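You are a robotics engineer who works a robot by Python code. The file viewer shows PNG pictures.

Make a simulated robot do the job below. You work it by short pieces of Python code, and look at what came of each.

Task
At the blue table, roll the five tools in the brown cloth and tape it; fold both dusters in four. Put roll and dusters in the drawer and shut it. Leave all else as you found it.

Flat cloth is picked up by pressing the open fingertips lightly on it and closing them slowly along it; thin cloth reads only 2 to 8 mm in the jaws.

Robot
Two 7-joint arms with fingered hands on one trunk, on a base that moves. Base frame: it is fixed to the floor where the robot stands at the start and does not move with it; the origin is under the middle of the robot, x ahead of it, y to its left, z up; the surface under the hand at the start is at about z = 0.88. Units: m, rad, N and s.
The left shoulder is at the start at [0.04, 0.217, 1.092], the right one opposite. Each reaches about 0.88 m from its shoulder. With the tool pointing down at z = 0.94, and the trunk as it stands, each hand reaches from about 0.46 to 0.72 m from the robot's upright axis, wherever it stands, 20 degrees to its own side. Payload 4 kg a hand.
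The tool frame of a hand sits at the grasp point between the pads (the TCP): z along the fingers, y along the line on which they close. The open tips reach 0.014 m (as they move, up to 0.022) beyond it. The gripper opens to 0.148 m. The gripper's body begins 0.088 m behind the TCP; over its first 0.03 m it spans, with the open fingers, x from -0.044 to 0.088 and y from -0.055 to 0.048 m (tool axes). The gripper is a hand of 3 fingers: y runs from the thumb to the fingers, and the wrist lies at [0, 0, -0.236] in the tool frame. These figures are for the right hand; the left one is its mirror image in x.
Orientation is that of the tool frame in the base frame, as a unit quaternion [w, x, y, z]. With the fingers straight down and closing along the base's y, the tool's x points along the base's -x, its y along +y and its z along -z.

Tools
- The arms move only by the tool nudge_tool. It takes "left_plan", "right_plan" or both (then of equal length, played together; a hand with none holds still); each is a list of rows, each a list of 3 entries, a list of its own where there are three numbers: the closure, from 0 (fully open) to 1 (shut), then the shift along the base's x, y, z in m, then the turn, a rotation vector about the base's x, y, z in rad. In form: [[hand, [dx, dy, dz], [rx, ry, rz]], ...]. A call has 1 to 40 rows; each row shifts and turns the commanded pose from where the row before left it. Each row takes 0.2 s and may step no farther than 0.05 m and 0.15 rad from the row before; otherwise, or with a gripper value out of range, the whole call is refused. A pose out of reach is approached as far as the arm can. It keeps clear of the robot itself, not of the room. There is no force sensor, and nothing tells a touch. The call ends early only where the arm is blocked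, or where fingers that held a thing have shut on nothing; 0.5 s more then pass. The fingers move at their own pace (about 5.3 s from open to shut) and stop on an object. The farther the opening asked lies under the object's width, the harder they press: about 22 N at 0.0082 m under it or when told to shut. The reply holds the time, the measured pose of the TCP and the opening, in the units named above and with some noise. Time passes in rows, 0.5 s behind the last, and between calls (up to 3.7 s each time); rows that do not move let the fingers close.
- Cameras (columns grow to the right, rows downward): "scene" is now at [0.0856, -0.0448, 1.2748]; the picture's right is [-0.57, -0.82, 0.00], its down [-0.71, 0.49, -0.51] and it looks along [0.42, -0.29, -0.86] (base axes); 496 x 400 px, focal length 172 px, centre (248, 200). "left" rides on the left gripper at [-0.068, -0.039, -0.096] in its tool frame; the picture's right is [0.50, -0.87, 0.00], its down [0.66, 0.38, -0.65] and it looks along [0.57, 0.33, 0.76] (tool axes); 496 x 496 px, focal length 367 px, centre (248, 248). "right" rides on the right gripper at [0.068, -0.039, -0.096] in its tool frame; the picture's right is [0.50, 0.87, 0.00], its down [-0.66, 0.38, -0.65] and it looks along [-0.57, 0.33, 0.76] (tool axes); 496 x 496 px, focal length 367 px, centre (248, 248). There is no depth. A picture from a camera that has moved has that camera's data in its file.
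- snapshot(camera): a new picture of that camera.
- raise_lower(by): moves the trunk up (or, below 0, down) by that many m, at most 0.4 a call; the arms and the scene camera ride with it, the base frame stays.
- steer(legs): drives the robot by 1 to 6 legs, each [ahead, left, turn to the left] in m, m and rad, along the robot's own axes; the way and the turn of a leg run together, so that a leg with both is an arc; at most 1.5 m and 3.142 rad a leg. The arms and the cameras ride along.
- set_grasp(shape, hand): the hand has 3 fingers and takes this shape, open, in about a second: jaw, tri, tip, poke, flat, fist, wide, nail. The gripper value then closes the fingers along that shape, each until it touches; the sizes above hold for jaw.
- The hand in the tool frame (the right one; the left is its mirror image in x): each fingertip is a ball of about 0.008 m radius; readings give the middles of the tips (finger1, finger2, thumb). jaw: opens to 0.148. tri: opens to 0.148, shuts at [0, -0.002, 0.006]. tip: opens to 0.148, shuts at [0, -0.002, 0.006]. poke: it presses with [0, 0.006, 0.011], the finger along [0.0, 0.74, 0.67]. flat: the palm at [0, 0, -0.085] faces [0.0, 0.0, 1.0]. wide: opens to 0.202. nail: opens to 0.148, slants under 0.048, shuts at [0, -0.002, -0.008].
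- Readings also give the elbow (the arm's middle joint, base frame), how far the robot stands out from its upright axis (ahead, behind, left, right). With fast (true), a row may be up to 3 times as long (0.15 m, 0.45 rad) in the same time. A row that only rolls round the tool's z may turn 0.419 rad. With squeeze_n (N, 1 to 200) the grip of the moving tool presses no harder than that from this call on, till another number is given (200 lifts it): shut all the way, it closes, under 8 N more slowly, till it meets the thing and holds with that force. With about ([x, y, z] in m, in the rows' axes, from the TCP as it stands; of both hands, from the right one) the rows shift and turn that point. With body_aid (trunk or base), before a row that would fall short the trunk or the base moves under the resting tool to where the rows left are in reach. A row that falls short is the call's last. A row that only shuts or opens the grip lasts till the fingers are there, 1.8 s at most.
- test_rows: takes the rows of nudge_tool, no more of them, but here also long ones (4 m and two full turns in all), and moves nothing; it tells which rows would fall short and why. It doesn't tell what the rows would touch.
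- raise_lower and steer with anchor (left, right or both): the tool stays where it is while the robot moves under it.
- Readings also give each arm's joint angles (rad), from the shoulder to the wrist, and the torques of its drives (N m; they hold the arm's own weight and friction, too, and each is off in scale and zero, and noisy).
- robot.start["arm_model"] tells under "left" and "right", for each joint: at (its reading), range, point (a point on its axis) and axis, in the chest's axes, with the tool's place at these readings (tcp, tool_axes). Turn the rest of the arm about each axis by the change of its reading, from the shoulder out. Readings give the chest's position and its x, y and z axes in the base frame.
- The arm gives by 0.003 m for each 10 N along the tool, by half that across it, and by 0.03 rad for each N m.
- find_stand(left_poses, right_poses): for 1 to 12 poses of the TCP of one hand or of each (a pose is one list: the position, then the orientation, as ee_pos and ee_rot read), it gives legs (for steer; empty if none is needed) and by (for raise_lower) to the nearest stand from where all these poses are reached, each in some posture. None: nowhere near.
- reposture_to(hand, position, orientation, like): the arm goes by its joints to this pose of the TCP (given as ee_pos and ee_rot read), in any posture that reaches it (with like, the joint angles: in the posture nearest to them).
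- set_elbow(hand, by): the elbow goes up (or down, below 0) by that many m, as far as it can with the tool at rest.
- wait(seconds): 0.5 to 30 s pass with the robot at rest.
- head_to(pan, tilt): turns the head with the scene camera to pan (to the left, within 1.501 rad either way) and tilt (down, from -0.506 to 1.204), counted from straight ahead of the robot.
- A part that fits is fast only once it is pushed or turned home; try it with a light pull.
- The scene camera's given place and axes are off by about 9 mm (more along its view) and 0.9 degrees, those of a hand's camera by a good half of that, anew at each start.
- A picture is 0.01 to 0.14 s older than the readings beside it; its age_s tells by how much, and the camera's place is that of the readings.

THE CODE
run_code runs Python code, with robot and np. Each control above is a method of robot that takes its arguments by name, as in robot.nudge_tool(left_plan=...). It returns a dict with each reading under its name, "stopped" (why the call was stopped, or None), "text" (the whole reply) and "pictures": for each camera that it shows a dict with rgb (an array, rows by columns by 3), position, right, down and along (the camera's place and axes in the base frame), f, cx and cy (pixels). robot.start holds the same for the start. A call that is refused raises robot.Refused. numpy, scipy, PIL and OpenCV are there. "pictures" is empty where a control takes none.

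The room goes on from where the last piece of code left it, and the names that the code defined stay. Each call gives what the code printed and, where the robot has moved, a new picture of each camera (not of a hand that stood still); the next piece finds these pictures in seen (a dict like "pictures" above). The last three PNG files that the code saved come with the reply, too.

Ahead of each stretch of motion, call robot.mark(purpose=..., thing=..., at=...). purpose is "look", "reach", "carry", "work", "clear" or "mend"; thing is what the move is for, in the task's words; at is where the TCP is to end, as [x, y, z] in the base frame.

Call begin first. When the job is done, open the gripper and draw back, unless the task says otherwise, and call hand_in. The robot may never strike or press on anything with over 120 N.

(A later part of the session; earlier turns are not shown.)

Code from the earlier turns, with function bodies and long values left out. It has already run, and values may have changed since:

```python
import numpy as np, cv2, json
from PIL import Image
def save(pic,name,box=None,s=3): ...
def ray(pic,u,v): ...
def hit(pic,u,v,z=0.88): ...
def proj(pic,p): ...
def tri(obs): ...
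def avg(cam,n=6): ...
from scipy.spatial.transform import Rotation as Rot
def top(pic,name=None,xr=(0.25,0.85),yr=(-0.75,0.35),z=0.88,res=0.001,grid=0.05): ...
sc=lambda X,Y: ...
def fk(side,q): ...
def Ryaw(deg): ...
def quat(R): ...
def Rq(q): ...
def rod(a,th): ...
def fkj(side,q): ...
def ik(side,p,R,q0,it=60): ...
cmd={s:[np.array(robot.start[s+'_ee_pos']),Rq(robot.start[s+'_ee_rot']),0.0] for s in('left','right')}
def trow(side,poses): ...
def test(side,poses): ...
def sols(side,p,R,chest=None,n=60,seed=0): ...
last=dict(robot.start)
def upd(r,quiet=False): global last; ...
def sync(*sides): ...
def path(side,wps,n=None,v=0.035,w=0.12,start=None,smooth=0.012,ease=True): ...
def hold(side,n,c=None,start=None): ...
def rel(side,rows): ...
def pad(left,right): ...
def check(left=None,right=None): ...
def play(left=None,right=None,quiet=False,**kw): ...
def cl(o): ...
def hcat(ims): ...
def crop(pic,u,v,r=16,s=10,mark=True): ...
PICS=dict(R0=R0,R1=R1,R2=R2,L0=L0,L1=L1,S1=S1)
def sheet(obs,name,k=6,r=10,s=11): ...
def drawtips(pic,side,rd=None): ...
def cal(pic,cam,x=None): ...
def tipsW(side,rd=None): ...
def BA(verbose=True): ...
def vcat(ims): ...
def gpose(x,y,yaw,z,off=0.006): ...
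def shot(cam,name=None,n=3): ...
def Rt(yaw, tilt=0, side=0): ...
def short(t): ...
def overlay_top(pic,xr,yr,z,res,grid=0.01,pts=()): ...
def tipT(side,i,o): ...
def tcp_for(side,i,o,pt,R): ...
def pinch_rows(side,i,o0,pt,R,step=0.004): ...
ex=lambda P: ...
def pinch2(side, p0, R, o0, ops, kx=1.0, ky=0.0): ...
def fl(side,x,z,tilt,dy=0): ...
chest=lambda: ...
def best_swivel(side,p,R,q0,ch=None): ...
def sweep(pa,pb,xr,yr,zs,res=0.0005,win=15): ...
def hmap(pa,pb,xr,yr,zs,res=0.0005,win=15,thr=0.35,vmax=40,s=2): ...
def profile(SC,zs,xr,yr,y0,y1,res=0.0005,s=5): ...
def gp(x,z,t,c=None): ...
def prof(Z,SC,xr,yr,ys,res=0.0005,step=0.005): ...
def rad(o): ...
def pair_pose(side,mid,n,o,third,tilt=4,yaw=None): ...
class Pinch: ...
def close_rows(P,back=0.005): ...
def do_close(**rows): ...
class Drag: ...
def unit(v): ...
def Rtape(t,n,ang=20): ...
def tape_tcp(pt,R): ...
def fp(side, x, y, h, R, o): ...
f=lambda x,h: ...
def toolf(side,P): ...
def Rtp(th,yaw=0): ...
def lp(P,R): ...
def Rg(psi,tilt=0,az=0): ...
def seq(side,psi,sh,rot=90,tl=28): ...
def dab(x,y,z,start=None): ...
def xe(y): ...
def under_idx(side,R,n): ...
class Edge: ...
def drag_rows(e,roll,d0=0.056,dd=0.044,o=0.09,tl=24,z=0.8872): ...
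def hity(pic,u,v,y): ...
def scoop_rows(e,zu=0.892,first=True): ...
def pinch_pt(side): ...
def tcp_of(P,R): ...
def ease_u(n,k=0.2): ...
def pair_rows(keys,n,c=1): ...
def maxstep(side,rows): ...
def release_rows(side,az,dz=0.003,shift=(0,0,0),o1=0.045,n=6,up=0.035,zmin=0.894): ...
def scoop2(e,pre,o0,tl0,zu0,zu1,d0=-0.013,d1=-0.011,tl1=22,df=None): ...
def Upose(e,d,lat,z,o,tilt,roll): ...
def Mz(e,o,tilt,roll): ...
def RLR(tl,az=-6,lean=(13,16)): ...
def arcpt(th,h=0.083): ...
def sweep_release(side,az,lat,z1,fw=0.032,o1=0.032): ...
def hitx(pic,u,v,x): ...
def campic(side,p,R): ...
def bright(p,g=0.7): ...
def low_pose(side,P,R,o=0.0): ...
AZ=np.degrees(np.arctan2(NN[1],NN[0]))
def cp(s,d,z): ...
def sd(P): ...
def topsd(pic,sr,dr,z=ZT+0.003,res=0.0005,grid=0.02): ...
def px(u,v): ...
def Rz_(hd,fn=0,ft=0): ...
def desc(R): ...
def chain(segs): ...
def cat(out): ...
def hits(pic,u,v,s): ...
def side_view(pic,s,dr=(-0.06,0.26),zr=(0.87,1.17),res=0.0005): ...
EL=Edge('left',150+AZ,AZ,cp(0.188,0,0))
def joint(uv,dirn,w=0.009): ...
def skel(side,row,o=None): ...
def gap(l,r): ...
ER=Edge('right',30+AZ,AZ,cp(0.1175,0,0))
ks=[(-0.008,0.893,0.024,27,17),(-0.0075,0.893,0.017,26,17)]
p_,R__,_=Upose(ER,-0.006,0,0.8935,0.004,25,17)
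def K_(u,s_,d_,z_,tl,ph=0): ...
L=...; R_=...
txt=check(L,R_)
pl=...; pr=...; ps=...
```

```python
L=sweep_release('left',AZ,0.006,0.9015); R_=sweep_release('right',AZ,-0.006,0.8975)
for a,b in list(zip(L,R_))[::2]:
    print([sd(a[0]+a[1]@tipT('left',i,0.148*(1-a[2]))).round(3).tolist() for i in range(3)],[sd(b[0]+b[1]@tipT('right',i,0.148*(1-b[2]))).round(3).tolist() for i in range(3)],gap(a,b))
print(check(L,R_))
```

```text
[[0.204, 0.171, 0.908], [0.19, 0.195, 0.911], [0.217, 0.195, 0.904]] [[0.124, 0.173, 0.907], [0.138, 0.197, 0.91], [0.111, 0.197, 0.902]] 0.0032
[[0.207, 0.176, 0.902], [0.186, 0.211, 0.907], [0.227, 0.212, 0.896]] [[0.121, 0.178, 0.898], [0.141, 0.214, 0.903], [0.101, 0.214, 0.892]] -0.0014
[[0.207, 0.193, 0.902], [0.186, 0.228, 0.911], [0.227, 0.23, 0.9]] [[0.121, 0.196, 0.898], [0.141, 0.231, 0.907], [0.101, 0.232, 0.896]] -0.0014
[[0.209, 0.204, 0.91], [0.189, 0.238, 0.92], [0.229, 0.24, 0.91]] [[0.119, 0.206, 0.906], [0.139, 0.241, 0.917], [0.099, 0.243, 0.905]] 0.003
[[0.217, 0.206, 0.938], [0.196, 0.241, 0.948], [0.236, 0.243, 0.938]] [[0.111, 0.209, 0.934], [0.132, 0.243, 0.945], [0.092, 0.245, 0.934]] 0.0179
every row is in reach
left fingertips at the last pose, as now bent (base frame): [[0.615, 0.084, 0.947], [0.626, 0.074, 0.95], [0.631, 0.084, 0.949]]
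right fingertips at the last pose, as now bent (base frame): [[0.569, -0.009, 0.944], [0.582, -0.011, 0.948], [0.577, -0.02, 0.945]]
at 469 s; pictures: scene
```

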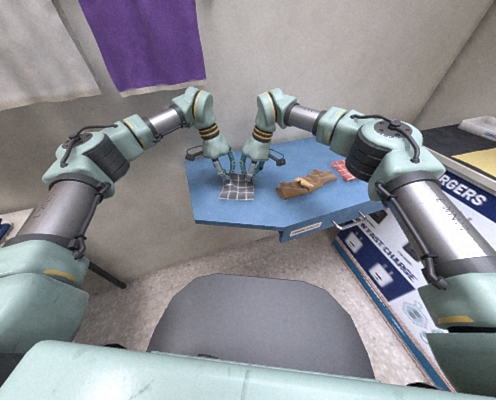

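```python
def sweep2(side,az,lat,z1,roll,fw=0.032,o1=0.030):
    p,R,_=cmd[side]; nn=np.array([np.cos(np.radians(az)),np.sin(np.radians(az)),0]); l=np.array([-nn[1],nn[0],0]); i=under_idx(side,R,nn)
    U0=p+R@tipT(side,i,0.002); ax=np.array([nn[1],-nn[0],0]); rows=[]
    for f_,o,tl,zz,rr in [(0,0.0,0,0.4,0.4),(0,0.016,0,0.7,0.8),(0.03,0.024,1,0.9,1),(0.15,o1,3,1,1),(0.4,o1,6,1,1),(0.7,o1,9,1,1),(1,o1,11,1,1)]:
        Rk=Rot.from_rotvec(nn*np.radians(roll*rr)).as_matrix()@Rot.from_rotvec(ax*np.radians(tl)).as_matrix()@R; U=U0+nn*fw*f_+l*lat*min(1,o/o1); U[2]=U0[2]+(z1-U0[2])*zz
        rows.append((U-Rk@tipT(side,i,max(o,0.002)),Rk,cl(o)))
    rows+=path(side,[(rows[-1][0]+nn*0.004+l*lat*3+[0,0,0.055],None,cl(o1))],n=5,start=rows[-1])
    return rows
L=sweep2('left',AZ,0.006,0.903,-5); R_=sweep2('right',AZ,-0.006,0.8985,5)
print([gap(a,b) for a,b in zip(L,R_)],min(skel('right',r_)[0][:,2].min() for r_ in R_))
txt=check(L,R_); print(txt)
if txt.startswith('every'):
    robot.mark(purpose='clear',thing='grey duster',at=R_[-1][0].tolist())
    play(L,R_)
    pl=shot('left','L141'); pr=shot('right','R141'); ps=shot('scene','S141')
    save(hcat([bright(pl),bright(pr)]),'b.png',s=2)
    save(hcat([topsd(q,(0.05,0.28),(0.03,0.27)) for q in (ps,pl,pr)]),'c.png',s=1.3)
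```

```text
[np.float64(0.0123), np.float64(0.0119), np.float64(0.0119), np.float64(0.0107), np.float64(0.0112), np.float64(0.0115), np.float64(0.0118), np.float64(0.0163), np.float64(0.0252), np.float64(0.0342), np.float64(0.0431), np.float64(0.0476)] 0.8914821674310192
every row is in reach
left fingertips at the last pose, as now bent (base frame): [[0.617, 0.09, 0.959], [0.629, 0.08, 0.963], [0.633, 0.09, 0.96]]
right fingertips at the last pose, as now bent (base frame): [[0.565, -0.014, 0.955], [0.578, -0.017, 0.96], [0.574, -0.025, 0.956]]
t=471.8 stopped: None | base [-0.0226, 0.2424, -0.468] chest [-0.0152, 0.2395, 1.0989]
  left [0.63   0.09   0.9677] err mm [ 0.9 -0.1  0.9] rot [0.1 0.2 0.3] open 0.0317 q [ 1.64  0.5  -1.37  1.11 -1.98  1.8   1.07]
     tips [[0.6098, 0.0992, 0.9605], [0.6308, 0.0673, 0.9707], [0.6496, 0.0987, 0.9576]] tau [25.83, -0.02, 4.67, -0.51, 0.26, 0.01, -0.13]
  right [ 0.5706 -0.0213  0.9642] err mm [-2.2  1.7  1.9] rot [-0.1 -0.1  0.2] open 0.0302 q [ 1.73  0.14 -1.6   0.98 -1.75  1.53  1.41]
     tips [[0.5512, -0.0097, 0.9553], [0.5907, -0.0076, 0.968], [0.5756, -0.0414, 0.9534]] tau [22.34, 0.5, 6.6, -1.23, 0.32, -0.05, -0.02]
at 472 s; pictures: scene, right, left, b.png, c.png
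```

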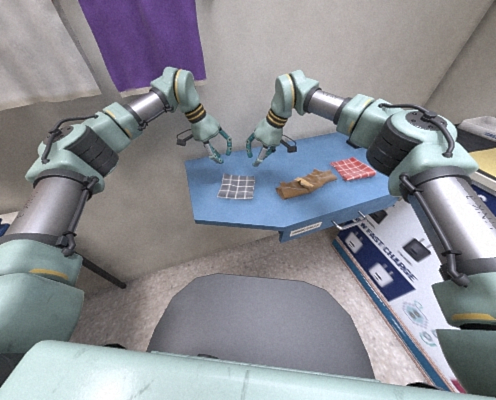

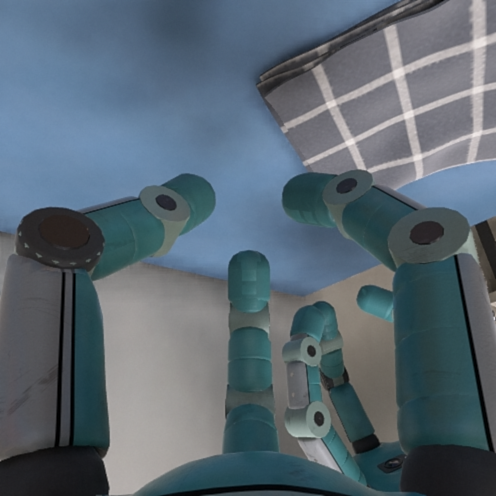

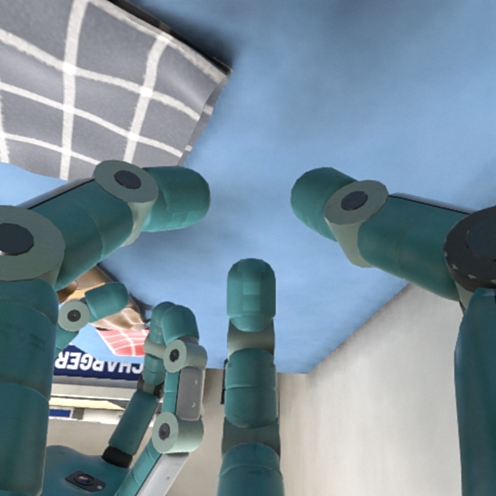

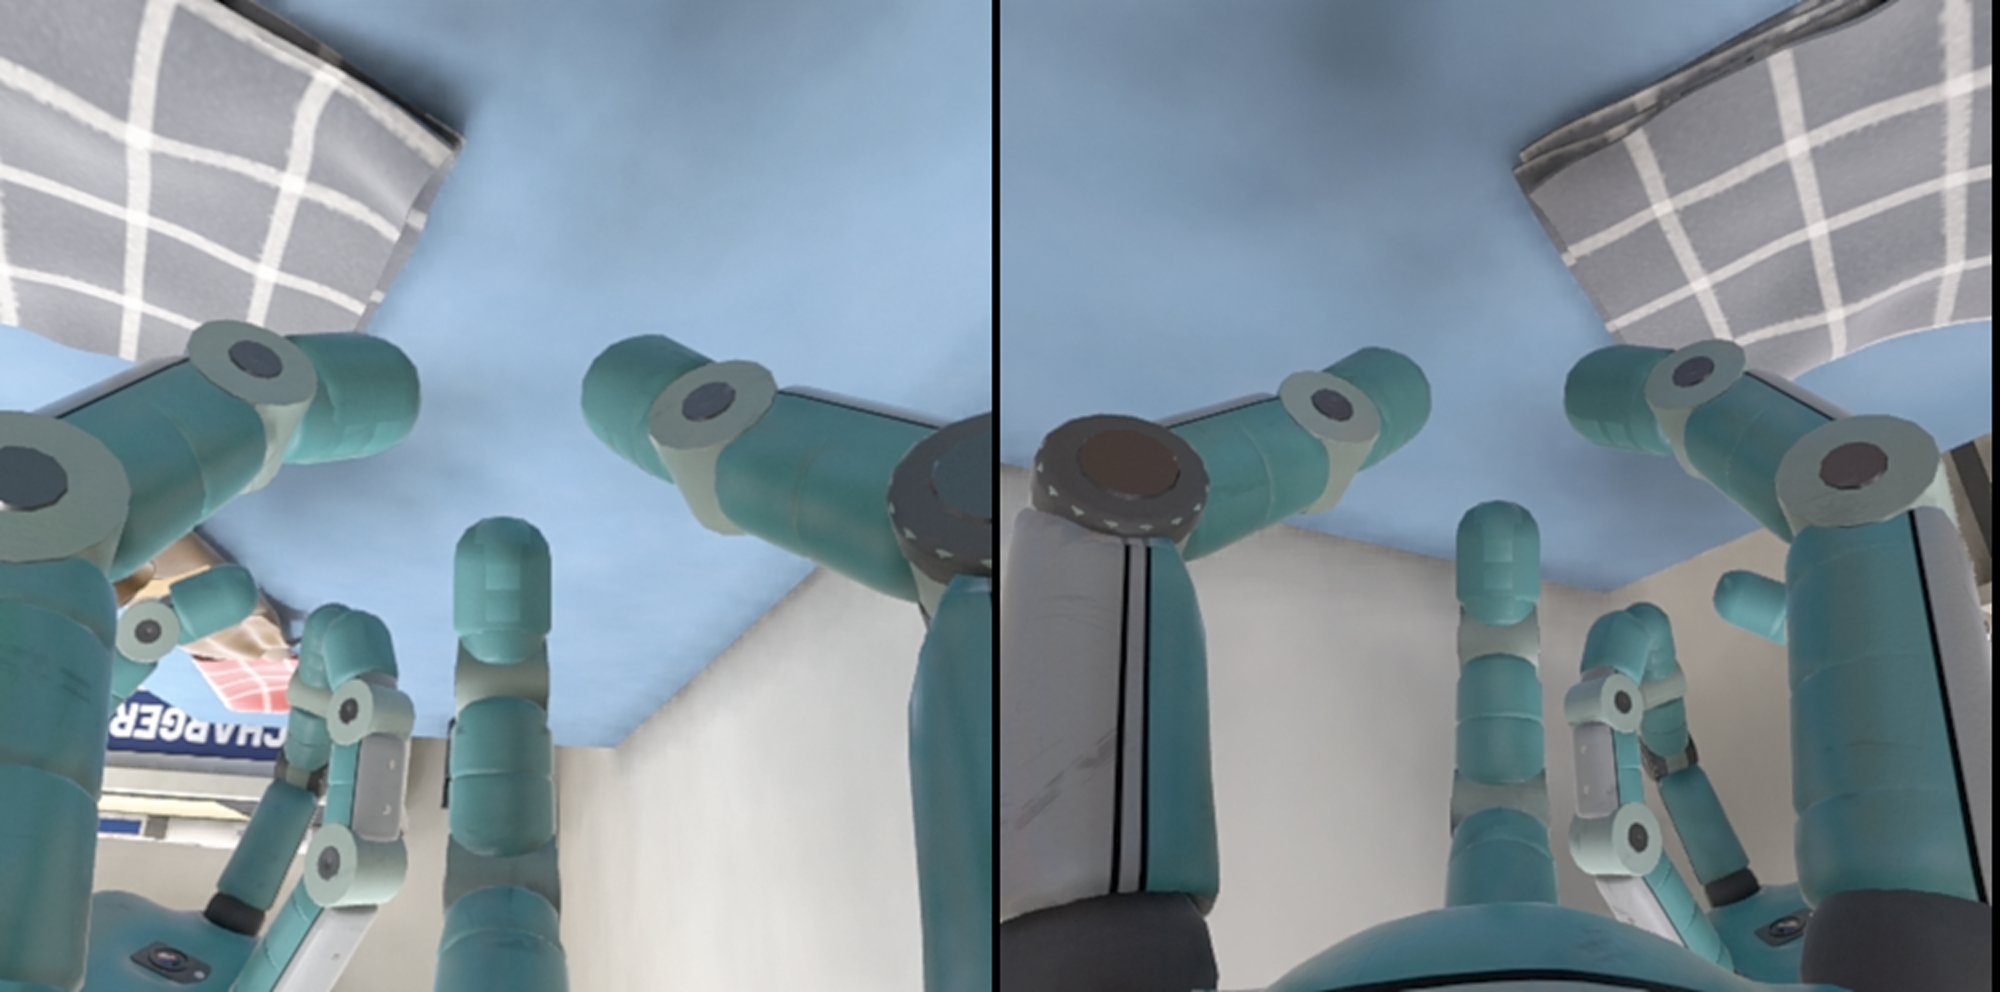

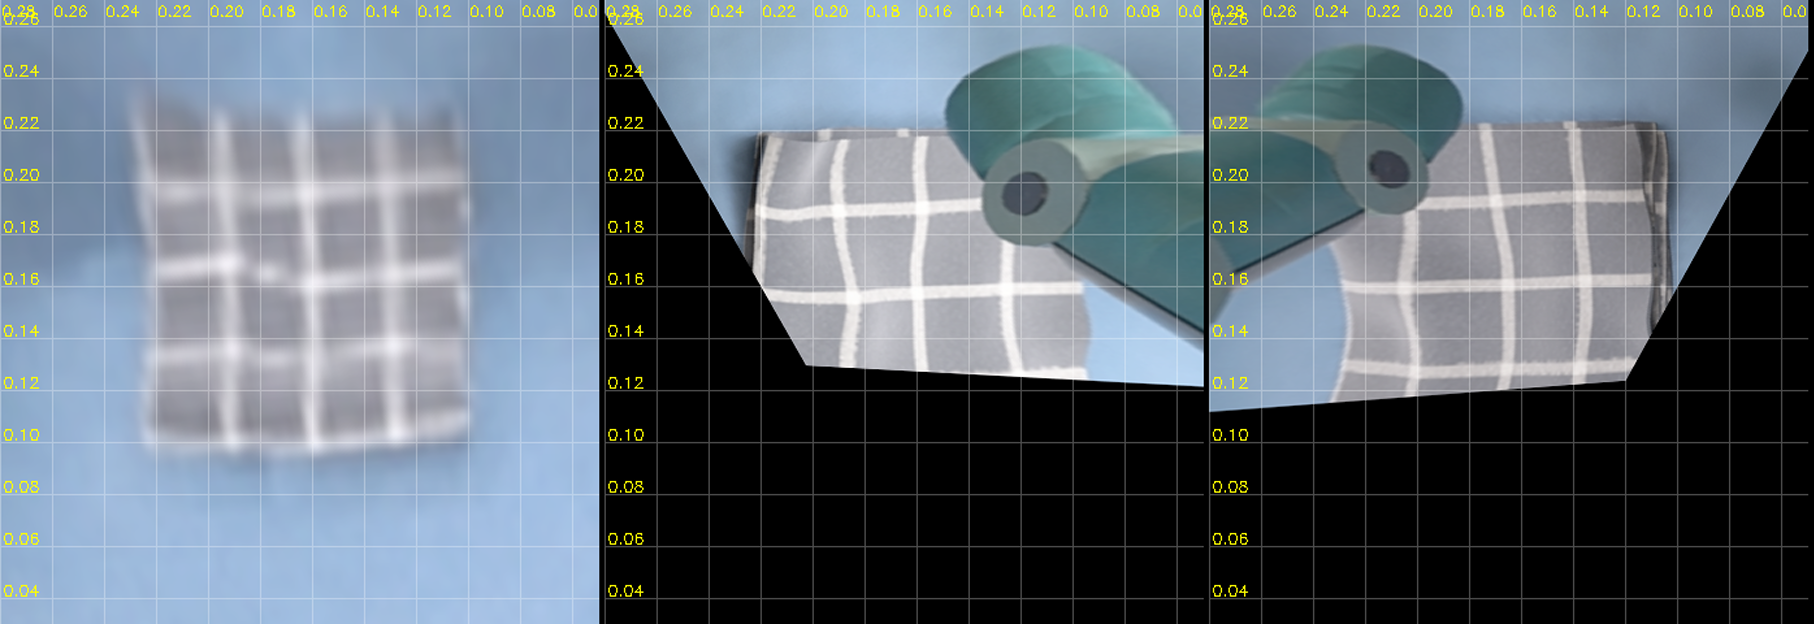

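```python
print({k:v for k,v in last.items() if k not in('pictures','text') and 'finger' not in k and 'joint' not in k})
print(list(PICS.keys()))
ps=shot('scene','S142',n=5)
save(bright(ps),'a.png',box=(260,110,460,260),s=6)
def Rh(tilt,thumb_top=True,yaw=0):
    return Rot.from_euler('z',yaw,degrees=True).as_matrix()@Rg(90 if thumb_top else -90,tilt,0)
for tt,tl in ((True,70),(True,55),(False,60),(False,45)):
    Rg_=Rh(tl,tt)
    w0=(np.array([0.33,-0.2,0.99]),Rot.from_matrix([cmd['right'][1],Rg_]).mean().as_matrix(),0.7)
    rows=path('right',[w0,(np.array([0.22,-0.277,0.84]),Rg_,0.7),(np.array([0.288,-0.277,0.803]),Rg_,0.7)],n=24,smooth=0.02)
    rows+=path('right',[(np.array([0.288-0.3,-0.277,0.803]),Rg_,0.7)],n=15,start=rows[-1],ease=False)
    print(tt,tl,check(None,rows).split('\n')[0])
```

```text
{'stopped': None, 'clock': 471.8, 'left_ee_pos': [0.63, 0.09, 0.9677], 'left_ee_rot': [0.171, 0.856, -0.482, 0.072], 'left_opening': 0.0317, 'left_shape': 'jaw', 'left_elbow': [0.477, 0.401, 1.128], 'right_ee_pos': [0.5706, -0.0213, 0.9642], 'right_ee_rot': [0.149, -0.036, 0.98, 0.124], 'right_opening': 0.0302, 'right_shape': 'jaw', 'right_elbow': [0.229, -0.152, 1.158], 'trunk travel left (down, up)': [-0.262, 0.244], 'robot x, y, heading': [-0.0226, 0.2424, -0.468], 'stands out': [0.69, 0.28, 0.44, 0.31], 'chest position': [-0.0152, 0.2395, 1.0989], 'chest axes': [[0.8923, -0.4515, -0.0055], [0.4515, 0.8923, -0.0008], [0.0053, -0.0018, 1.0]], 'head pan, tilt': [0.099, 0.799]}
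['R0', 'R1', 'R2', 'L0', 'L1', 'S1', 'L2', 'R3', 'S2', 'R4', 'R5', 'L3', 'L4', 'L5', 'L6', 'R6', 'L7', 'R7', 'S3', 'L8', 'R8', 'S4', 'S5', 'R9', 'R10', 'L9', 'R11', 'R12', 'S6', 'L10', 'R13', 'R14', 'R15', 'L11', 'R16', 'L12', 'R17', 'L13', 'R18', 'R19', 'L14', 'L16', 'L17', 'R21', 'R22', 'L18', 'S7', 'L19', 'R23', 'L20', 'S8', 'L21', 'S9', 'L22', 'R24', 'S60', 'R60', 'L60', 'S61', 'R61', 'L61', 'R62', 'L62', 'R63', 'L63', 'R64', 'L64', 'L65', 'R65', 'L66', 'L67', 'S67', 'L68', 'R68', 'S68', 'L69', 'R69', 'L70', 'R70', 'L71', 'R71', 'L72', 'R72', 'S72', 'L73', 'R73', 'S73', 'L74', 'R74', 'S74', 'L75', 'R75', 'S75', 'L76', 'R76', 'S76', 'L77', 'R77', 'S77', 'L78', 'R78', 'L79', 'R79', 'L80', 'R80', 'L81', 'R81', 'L82', 'R82', 'L83', 'R83', 'S83', 'L84', 'R84', 'S84', 'L85', 'R85', 'S85', 'L86', 'R86', 'S86', 'S87', 'R87', 'L87', 'L88', 'R88', 'S88', 'L89', 'R89', 'L90', 'R90', 'L91', 'R91', 'S91', 'L92', 'R92', 'S92', 'L93', 'R93', 'L94', 'R94', 'L95', 'L96', 'R96', 'S96', 'L97', 'R97', 'L98', 'R98', 'L99', 'R99', 'L100', 'R100', 'L101', 'R101', 'S101', 'L102', 'R102', 'S102', 'R103', 'S126', 'L126', 'R126', 'R127', 'S127', 'R128', 'S128', 'S129', 'S130', 'L130', 'R130', 'S131', 'L131', 'R131', 'S132', 'L132', 'R132', 'S133', 'L133', 'R133', 'S134', 'L134', 'R134', 'L135', 'R135', 'L136', 'R136', 'S136', 'L137', 'R137', 'S137', 'L138', 'R138', 'S138', 'L139', 'R139', 'S139', 'L140', 'R140', 'S140', 'L141', 'R141', 'S141']
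True 70 right hand would fall short: row 33, 34, 35, 36, 37, 38, 39 (row 33: joint 1, 5 at its end (1 is at the shoulder); short by 0.017 m and 0.0 rad; another posture of the arm reaches the last pose; with body_aid the robot looks for a place from which the rows are in reach)
True 55 right hand would fall short: row 28 (row 28: joint 5 at its end (1 is at the shoulder); short by 0.006 m and 0.0 rad; another posture of the arm reaches the last pose; with body_aid the robot looks for a place from which the rows are in reach)
False 60 every row is in reach
False 45 every row is in reach
at 472 s; pictures: scene, a.png
```

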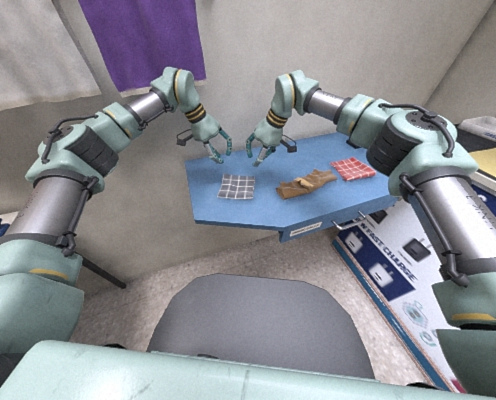

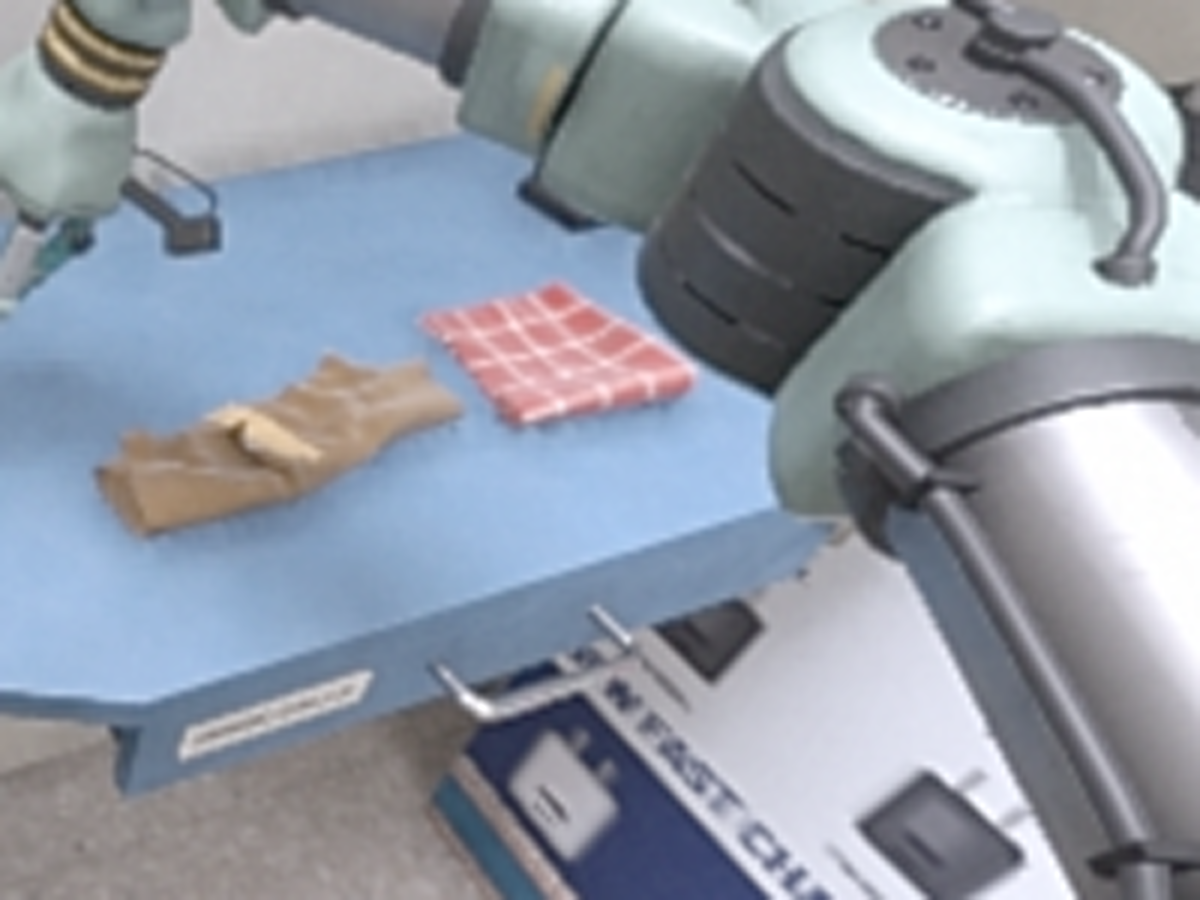

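```python
print(last['clock'],cmd['left'][0],cmd['right'][0])
H=np.array([0.28,-0.277,0.805]); cands=[]
for k,p_ in PICS.items():
    cam={'R':'right','L':'left','S':'scene'}[k[0]]; q=cal(p_,cam)
    if np.dot(H-q['position'],q['along'])>0.05:
        uv=proj(q,H); h_,w_=q['rgb'].shape[:2]
        if 20<uv[0]<w_-20 and 20<uv[1]<h_-20: cands.append((k,np.round(uv).astype(int).tolist(),np.round(q['position'],2).tolist()))
for c in cands: print(c)
```

```text
471.8 [0.6291 0.0901 0.9668] [ 0.5728 -0.023   0.9623]
('R1', [368, 235], [0.56, -0.44, 1.16])
('R2', [440, 352], [0.64, -0.45, 1.03])
('L1', [296, 429], [0.5, 0.16, 1.02])
('S1', [272, 195], [0.08, -0.04, 1.28])
('S2', [273, 195], [0.08, -0.04, 1.28])
('L3', [134, 363], [0.52, -0.09, 0.99])
('L5', [148, 349], [0.51, -0.09, 1.0])
('L6', [153, 366], [0.6, -0.01, 1.05])
('R6', [424, 293], [0.58, -0.44, 1.06])
('L7', [134, 393], [0.61, -0.02, 1.02])
('S3', [215, 204], [0.0, -0.21, 1.28])
('L8', [90, 436], [0.62, -0.04, 0.99])
('S4', [215, 204], [0.0, -0.21, 1.28])
('S5', [215, 204], [0.0, -0.21, 1.28])
('L9', [96, 416], [0.62, -0.04, 1.01])
('S6', [215, 204], [0.0, -0.21, 1.28])
('L10', [218, 361], [0.46, 0.01, 1.07])
('R13', [443, 209], [0.45, -0.35, 1.08])
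('L11', [285, 395], [0.48, 0.16, 1.09])
('L12', [68, 298], [0.31, 0.03, 1.03])
('L13', [67, 299], [0.31, 0.03, 1.03])
('R19', [462, 156], [0.38, -0.31, 1.07])
('L14', [247, 387], [0.39, 0.02, 1.05])
('L16', [215, 380], [0.36, -0.03, 1.01])
('L17', [162, 271], [0.54, -0.02, 1.0])
('R21', [469, 36], [0.54, -0.33, 1.0])
('L18', [155, 278], [0.54, -0.02, 0.99])
('S7', [215, 204], [0.0, -0.21, 1.28])
('L19', [161, 295], [0.5, -0.06, 1.08])
('L20', [125, 326], [0.48, -0.08, 1.05])
('S8', [215, 204], [0.0, -0.21, 1.28])
('L21', [74, 387], [0.49, -0.09, 1.02])
('S9', [215, 204], [0.0, -0.21, 1.28])
('L22', [81, 388], [0.48, -0.09, 1.02])
('S60', [215, 204], [0.0, -0.21, 1.28])
('L60', [89, 384], [0.47, -0.09, 1.02])
('S61', [215, 204], [0.0, -0.21, 1.28])
('L61', [108, 251], [0.57, -0.08, 1.04])
('L62', [108, 251], [0.57, -0.08, 1.04])
('L63', [156, 268], [0.55, -0.08, 0.98])
('L64', [156, 269], [0.55, -0.08, 0.98])
('L65', [106, 288], [0.5, -0.09, 1.0])
('R65', [75, 305], [0.39, -0.42, 1.09])
('L66', [129, 279], [0.47, -0.09, 0.99])
('L67', [62, 234], [0.42, -0.11, 1.05])
('S67', [215, 204], [0.0, -0.21, 1.28])
('S68', [202, 237], [-0.02, -0.35, 1.29])
('L72', [64, 211], [0.55, -0.31, 1.24])
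('R72', [262, 131], [0.3, -0.42, 1.25])
('S72', [202, 237], [-0.02, -0.35, 1.29])
('R73', [264, 308], [0.29, -0.58, 1.1])
('S73', [202, 237], [-0.02, -0.35, 1.29])
('R74', [249, 284], [0.28, -0.45, 1.02])
('S74', [202, 237], [-0.02, -0.35, 1.29])
('R75', [275, 251], [0.3, -0.42, 1.03])
('S75', [203, 237], [-0.02, -0.35, 1.29])
('R76', [274, 207], [0.3, -0.4, 1.05])
('S76', [203, 237], [-0.02, -0.35, 1.29])
('L77', [136, 91], [0.23, -0.2, 0.99])
('R77', [423, 276], [0.22, -0.49, 0.98])
('S77', [203, 237], [-0.02, -0.35, 1.29])
('L78', [136, 92], [0.23, -0.19, 0.99])
('R78', [449, 284], [0.23, -0.49, 0.97])
('L79', [136, 92], [0.23, -0.19, 0.99])
('R79', [461, 276], [0.23, -0.49, 0.97])
('L80', [136, 92], [0.23, -0.19, 0.99])
('R80', [433, 265], [0.22, -0.49, 0.98])
('R81', [422, 187], [0.22, -0.51, 0.96])
('R82', [422, 187], [0.22, -0.51, 0.96])
('S83', [202, 237], [-0.02, -0.35, 1.29])
('S84', [202, 237], [-0.02, -0.35, 1.29])
('S85', [202, 237], [-0.02, -0.35, 1.29])
('S86', [202, 237], [-0.02, -0.35, 1.29])
('S87', [387, 323], [-0.06, -0.25, 1.3])
('R87', [284, 277], [0.48, -0.53, 1.12])
('L87', [133, 208], [0.49, -0.16, 1.11])
('L88', [357, 364], [0.6, 0.12, 1.11])
('S88', [354, 223], [0.08, 0.2, 1.3])
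('L90', [251, 382], [0.7, 0.21, 0.99])
('L91', [256, 395], [0.7, 0.21, 0.97])
('S91', [354, 224], [0.08, 0.2, 1.3])
('L92', [92, 414], [0.4, 0.28, 1.0])
('S92', [354, 223], [0.08, 0.2, 1.3])
('L93', [111, 458], [0.38, 0.28, 0.96])
('L94', [105, 464], [0.39, 0.3, 0.96])
('L95', [108, 431], [0.38, 0.27, 0.97])
('L96', [110, 382], [0.4, 0.27, 1.06])
('S96', [354, 224], [0.08, 0.2, 1.3])
('L97', [104, 425], [0.38, 0.29, 0.98])
('L98', [94, 434], [0.38, 0.28, 0.95])
('L99', [83, 414], [0.39, 0.28, 0.96])
('L100', [102, 427], [0.38, 0.28, 0.97])
('L101', [122, 373], [0.39, 0.27, 1.08])
('S101', [353, 225], [0.08, 0.2, 1.31])
('L102', [124, 357], [0.39, 0.26, 1.1])
('S102', [353, 225], [0.08, 0.2, 1.31])
('S126', [353, 225], [0.08, 0.2, 1.31])
('L126', [123, 357], [0.39, 0.26, 1.1])
('S127', [353, 225], [0.08, 0.2, 1.31])
('S128', [353, 225], [0.08, 0.2, 1.31])
('S129', [353, 225], [0.08, 0.2, 1.31])
('S130', [353, 225], [0.08, 0.2, 1.31])
('S131', [353, 225], [0.08, 0.2, 1.31])
('S132', [353, 225], [0.08, 0.2, 1.3])
('S133', [353, 225], [0.08, 0.2, 1.3])
('S134', [353, 224], [0.08, 0.2, 1.3])
('L134', [81, 434], [0.39, 0.24, 0.95])
('L135', [87, 418], [0.38, 0.25, 0.97])
('L136', [97, 424], [0.38, 0.25, 0.97])
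('S136', [353, 224], [0.08, 0.2, 1.3])
('L137', [106, 318], [0.38, 0.27, 0.95])
('S137', [353, 225], [0.08, 0.2, 1.31])
('L138', [106, 318], [0.38, 0.27, 0.95])
('S138', [353, 224], [0.08, 0.2, 1.3])
('L139', [106, 318], [0.38, 0.27, 0.95])
('S139', [353, 224], [0.08, 0.2, 1.3])
('L140', [48, 315], [0.59, 0.18, 0.99])
('S140', [353, 225], [0.08, 0.2, 1.31])
('S141', [353, 225], [0.08, 0.2, 1.31])
('S142', [353, 225], [0.08, 0.2, 1.31])
at 472 s; pictures: none, as the robot has not moved
```

```python
def gp(k): return cal(PICS[k],{'R':'right','L':'left','S':'scene'}[k[0]])
save(hcat([bright(gp('L77')),bright(gp('R72'))]),'a1.png',s=2)
save(hcat([bright(gp('R77')),bright(gp('R73'))]),'a2.png',s=2)
save(bright(gp('S83')),'a3.png',box=(90,170,370,300),s=6)
```

```text
at 472 s; pictures: a1.png, a2.png, a3.png
```

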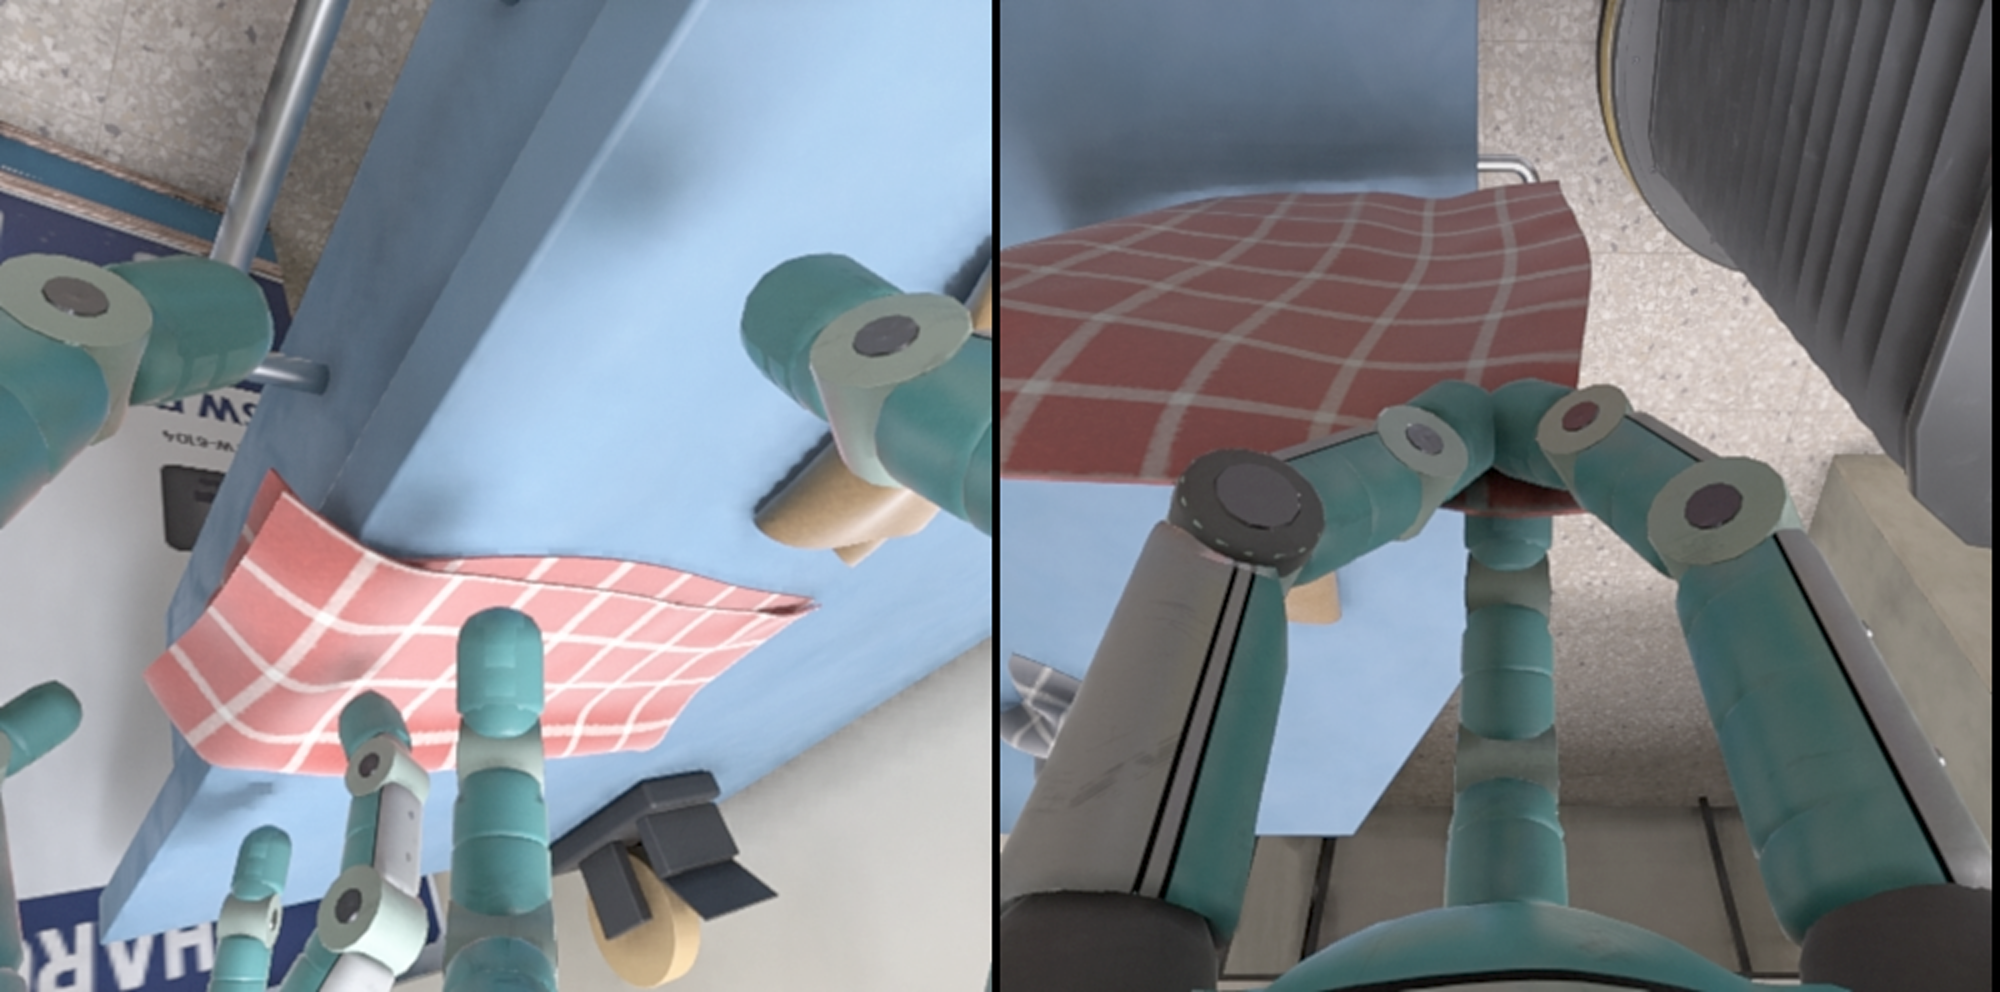

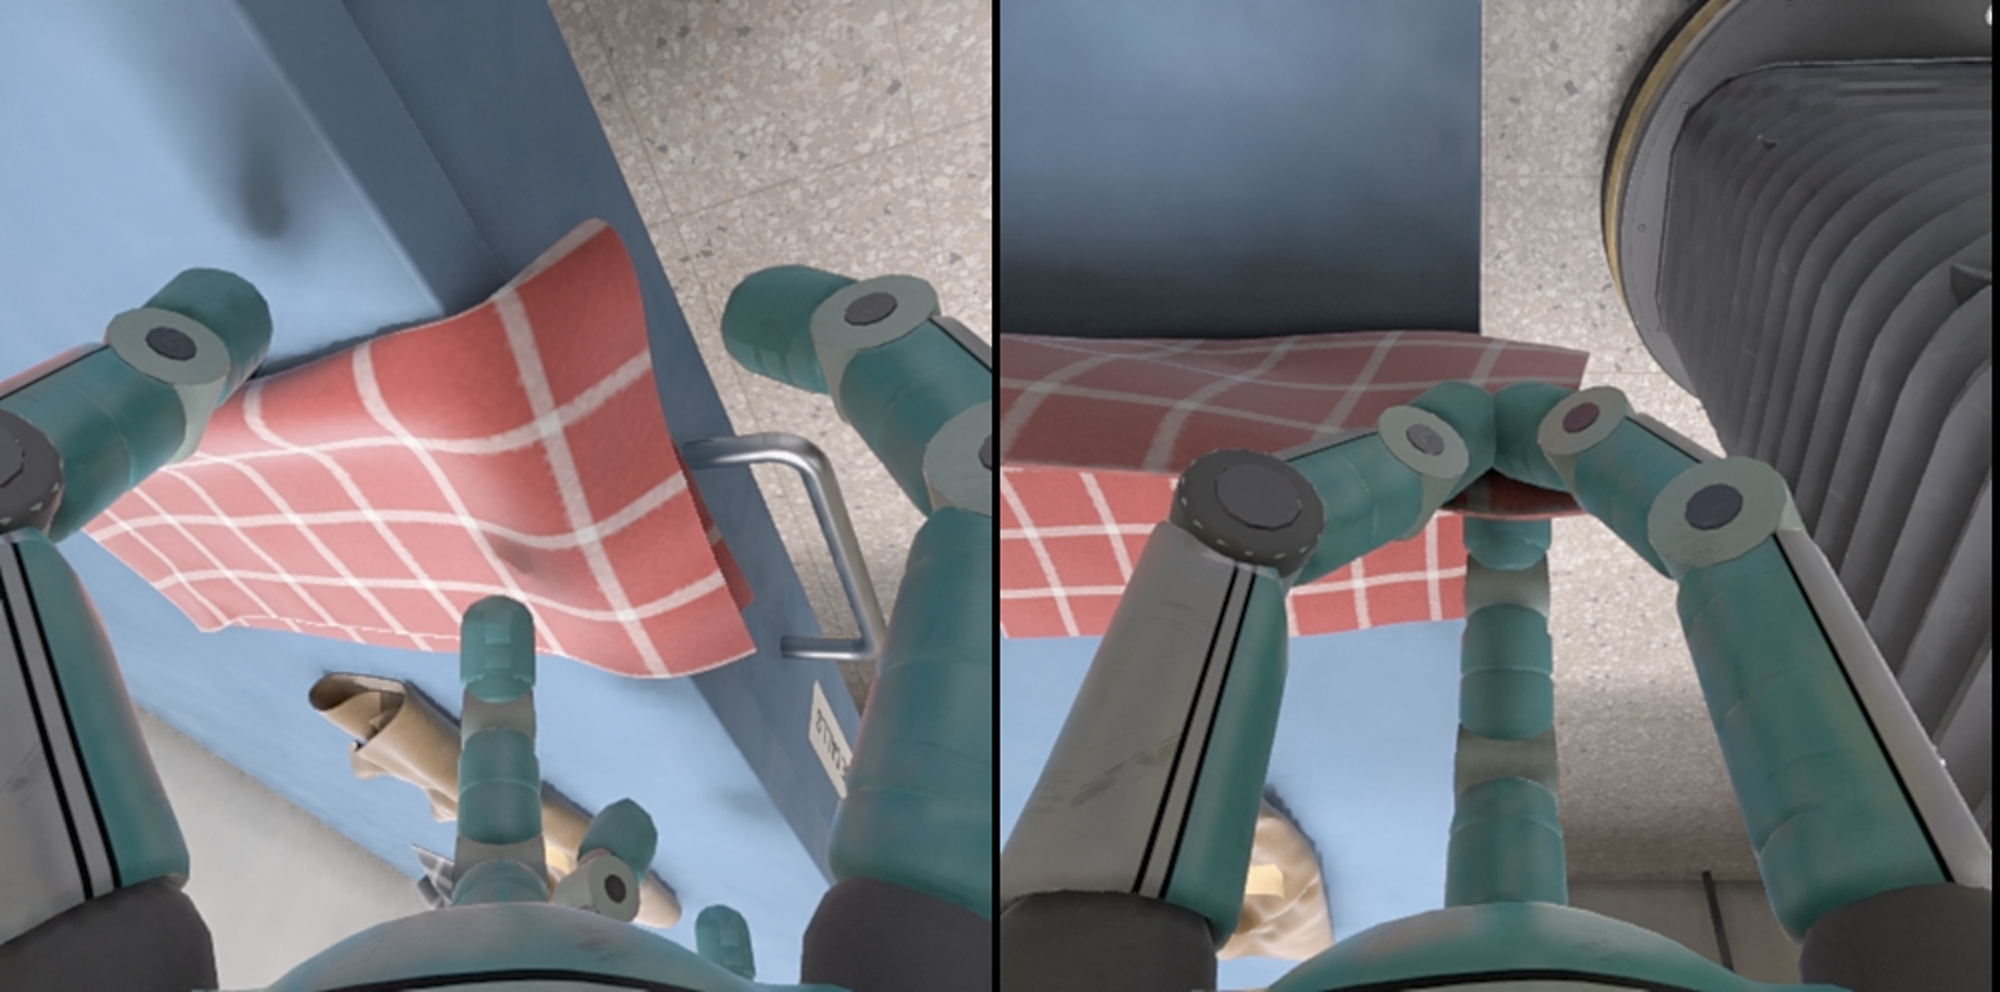

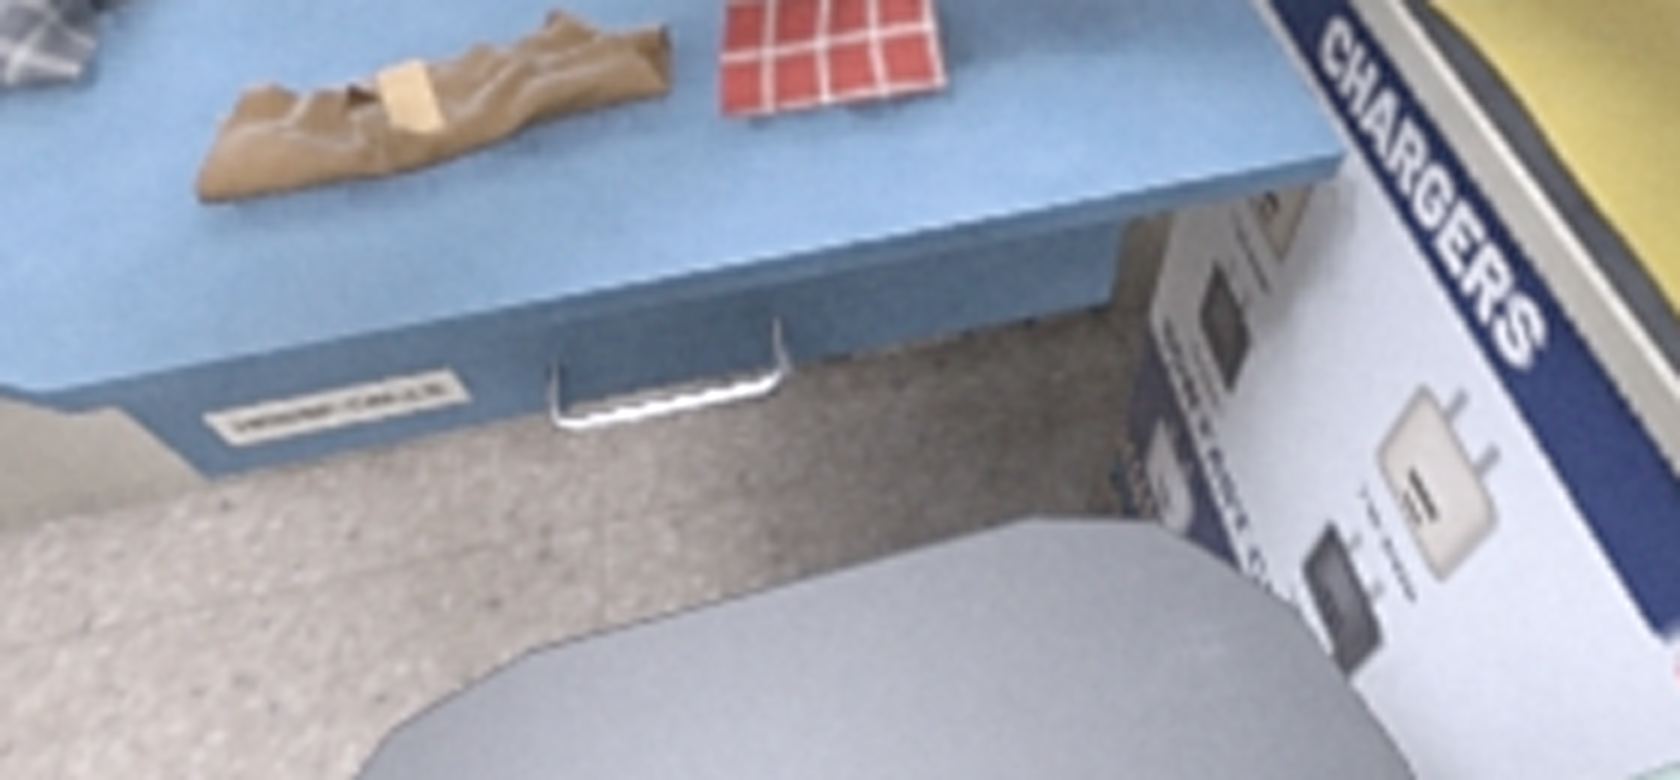

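```python
L77,R77,R72,R73,S83=[gp(k) for k in('L77','R77','R72','R73','S83')]
ps=gp('S142')
def s83(u,v): return (90+u/6,170+v/6)
def s142(u,v): return (260+u/6,110+v/6)
print('right root',tri([(L77,161,189),(R77,345,228),(S83,*s83(776,318)),(ps,*s142(594,608))]))
print('left root',tri([(R77,392,323),(S83,*s83(555,366)),(ps,*s142(435,665))]))
print('right bend',tri([(R77,403,226),(S83,*s83(783,372)),(ps,*s142(630,645)),(R72,262,84)]))
print('left bend',tri([(R77,437,323),(S83,*s83(565,426)),(ps,*s142(482,714))]))
print('front bottom-left',tri([(S83,*s83(207,477)),(ps,*s142(130,795))]))
print('front top-left',tri([(S83,*s83(113,406)),(ps,*s142(140,722))]))
print('front bottom-right',tri([(S83,*s83(1110,302)),(ps,*s142(803,572))]))
def body(P,b): 
    c,s_=np.cos(b[2]),np.sin(b[2]); q=np.array(P)[:2]-b[:2]; return np.round([c*q[0]+s_*q[1],-s_*q[0]+c*q[1],P[2]],3)
b=np.array(last['robot x, y, heading'])
for z in (0.7,0.8,0.9):
    print(z,[body(hit(ps,u,v,z),b)[:2].tolist() for u,v in ((147,350),(165,305),(185,282),(220,273),(300,278),(335,291),(355,320),(374,380))])
b72=np.array([-0.12,-0.33,0])
for z in (0.7,0.8,0.85,0.9):
    print(z,[body(hit(R72,u,v,z),b72)[:2].tolist() for u,v in ((495,130),(460,215),(455,245),(470,268),(495,273))])
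print(R72['position'])
```

```text
right root (array([ 0.315 , -0.3359,  0.8084]), [[3.0, 6.2], [-2.5, 0.9], [-0.3, 0.6], [-0.1, 1.0]])
left root (array([ 0.3188, -0.2175,  0.8069]), [[-0.5, 0.7], [0.2, -0.1], [-0.0, 0.3]])
right bend (array([ 0.2812, -0.3334,  0.8115]), [[-7.4, 1.7], [-0.8, -0.1], [1.1, 1.2], [-0.3, -1.2]])
left bend (array([ 0.2821, -0.2206,  0.8062]), [[1.3, -1.1], [-0.2, -0.3], [0.1, -0.1]])
front bottom-left (array([ 0.3261, -0.0218,  0.766 ]), [[0.1, -0.6], [0.1, 0.6]])
front top-left (array([ 0.3285, -0.017 ,  0.8419]), [[0.0, -0.5], [0.1, 0.4]])
front bottom-right (array([ 0.3042, -0.5345,  0.7736]), [[-0.1, -0.8], [0.2, 0.7]])
0.7 [[0.115, 0.28], [0.221, 0.277], [0.292, 0.24], [0.332, 0.129], [0.341, -0.145], [0.311, -0.253], [0.236, -0.292], [0.115, -0.297]]
0.8 [[0.115, 0.235], [0.203, 0.233], [0.262, 0.201], [0.296, 0.109], [0.304, -0.12], [0.278, -0.21], [0.216, -0.242], [0.115, -0.247]]
0.9 [[0.114, 0.19], [0.185, 0.189], [0.232, 0.163], [0.259, 0.089], [0.266, -0.095], [0.245, -0.167], [0.195, -0.193], [0.114, -0.196]]
0.7 [[0.044, 0.093], [0.05, 0.241], [0.039, 0.305], [-0.007, 0.361], [-0.06, 0.375]]
0.8 [[0.112, 0.059], [0.117, 0.181], [0.108, 0.233], [0.07, 0.279], [0.026, 0.29]]
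0.85 [[0.146, 0.042], [0.15, 0.15], [0.142, 0.197], [0.108, 0.238], [0.069, 0.248]]
0.9 [[0.179, 0.026], [0.183, 0.12], [0.176, 0.161], [0.147, 0.197], [0.113, 0.206]]
[ 0.2971 -0.4227  1.2523]
at 472 s; pictures: none, as the robot has not moved
```

```python
ims=[]
for k in ('S1','R1','L3','R6','S4','S6','S7','S9'):
    im=top(gp(k),None,xr=(0.33,0.68),yr=(-0.36,0.02),z=0.888,res=0.001); im=bright(im); cv2.putText(im,k,(300,340),0,0.7,(255,0,0),2); ims.append(im)
Image.fromarray(np.vstack([hcat(ims[:4]),hcat(ims[4:])])).save('a1.png')
save(hcat([bright(gp('L87')),bright(gp('R87'))]),'a2.png',s=2)
save(hcat([bright(gp('L67')),bright(gp('L68'))]),'a3.png',s=2)
print(robot.start.get('stands out'))
```

```text
[0.55, 0.28, 0.3, 0.59]
at 472 s; pictures: a1.png, a2.png, a3.png
```

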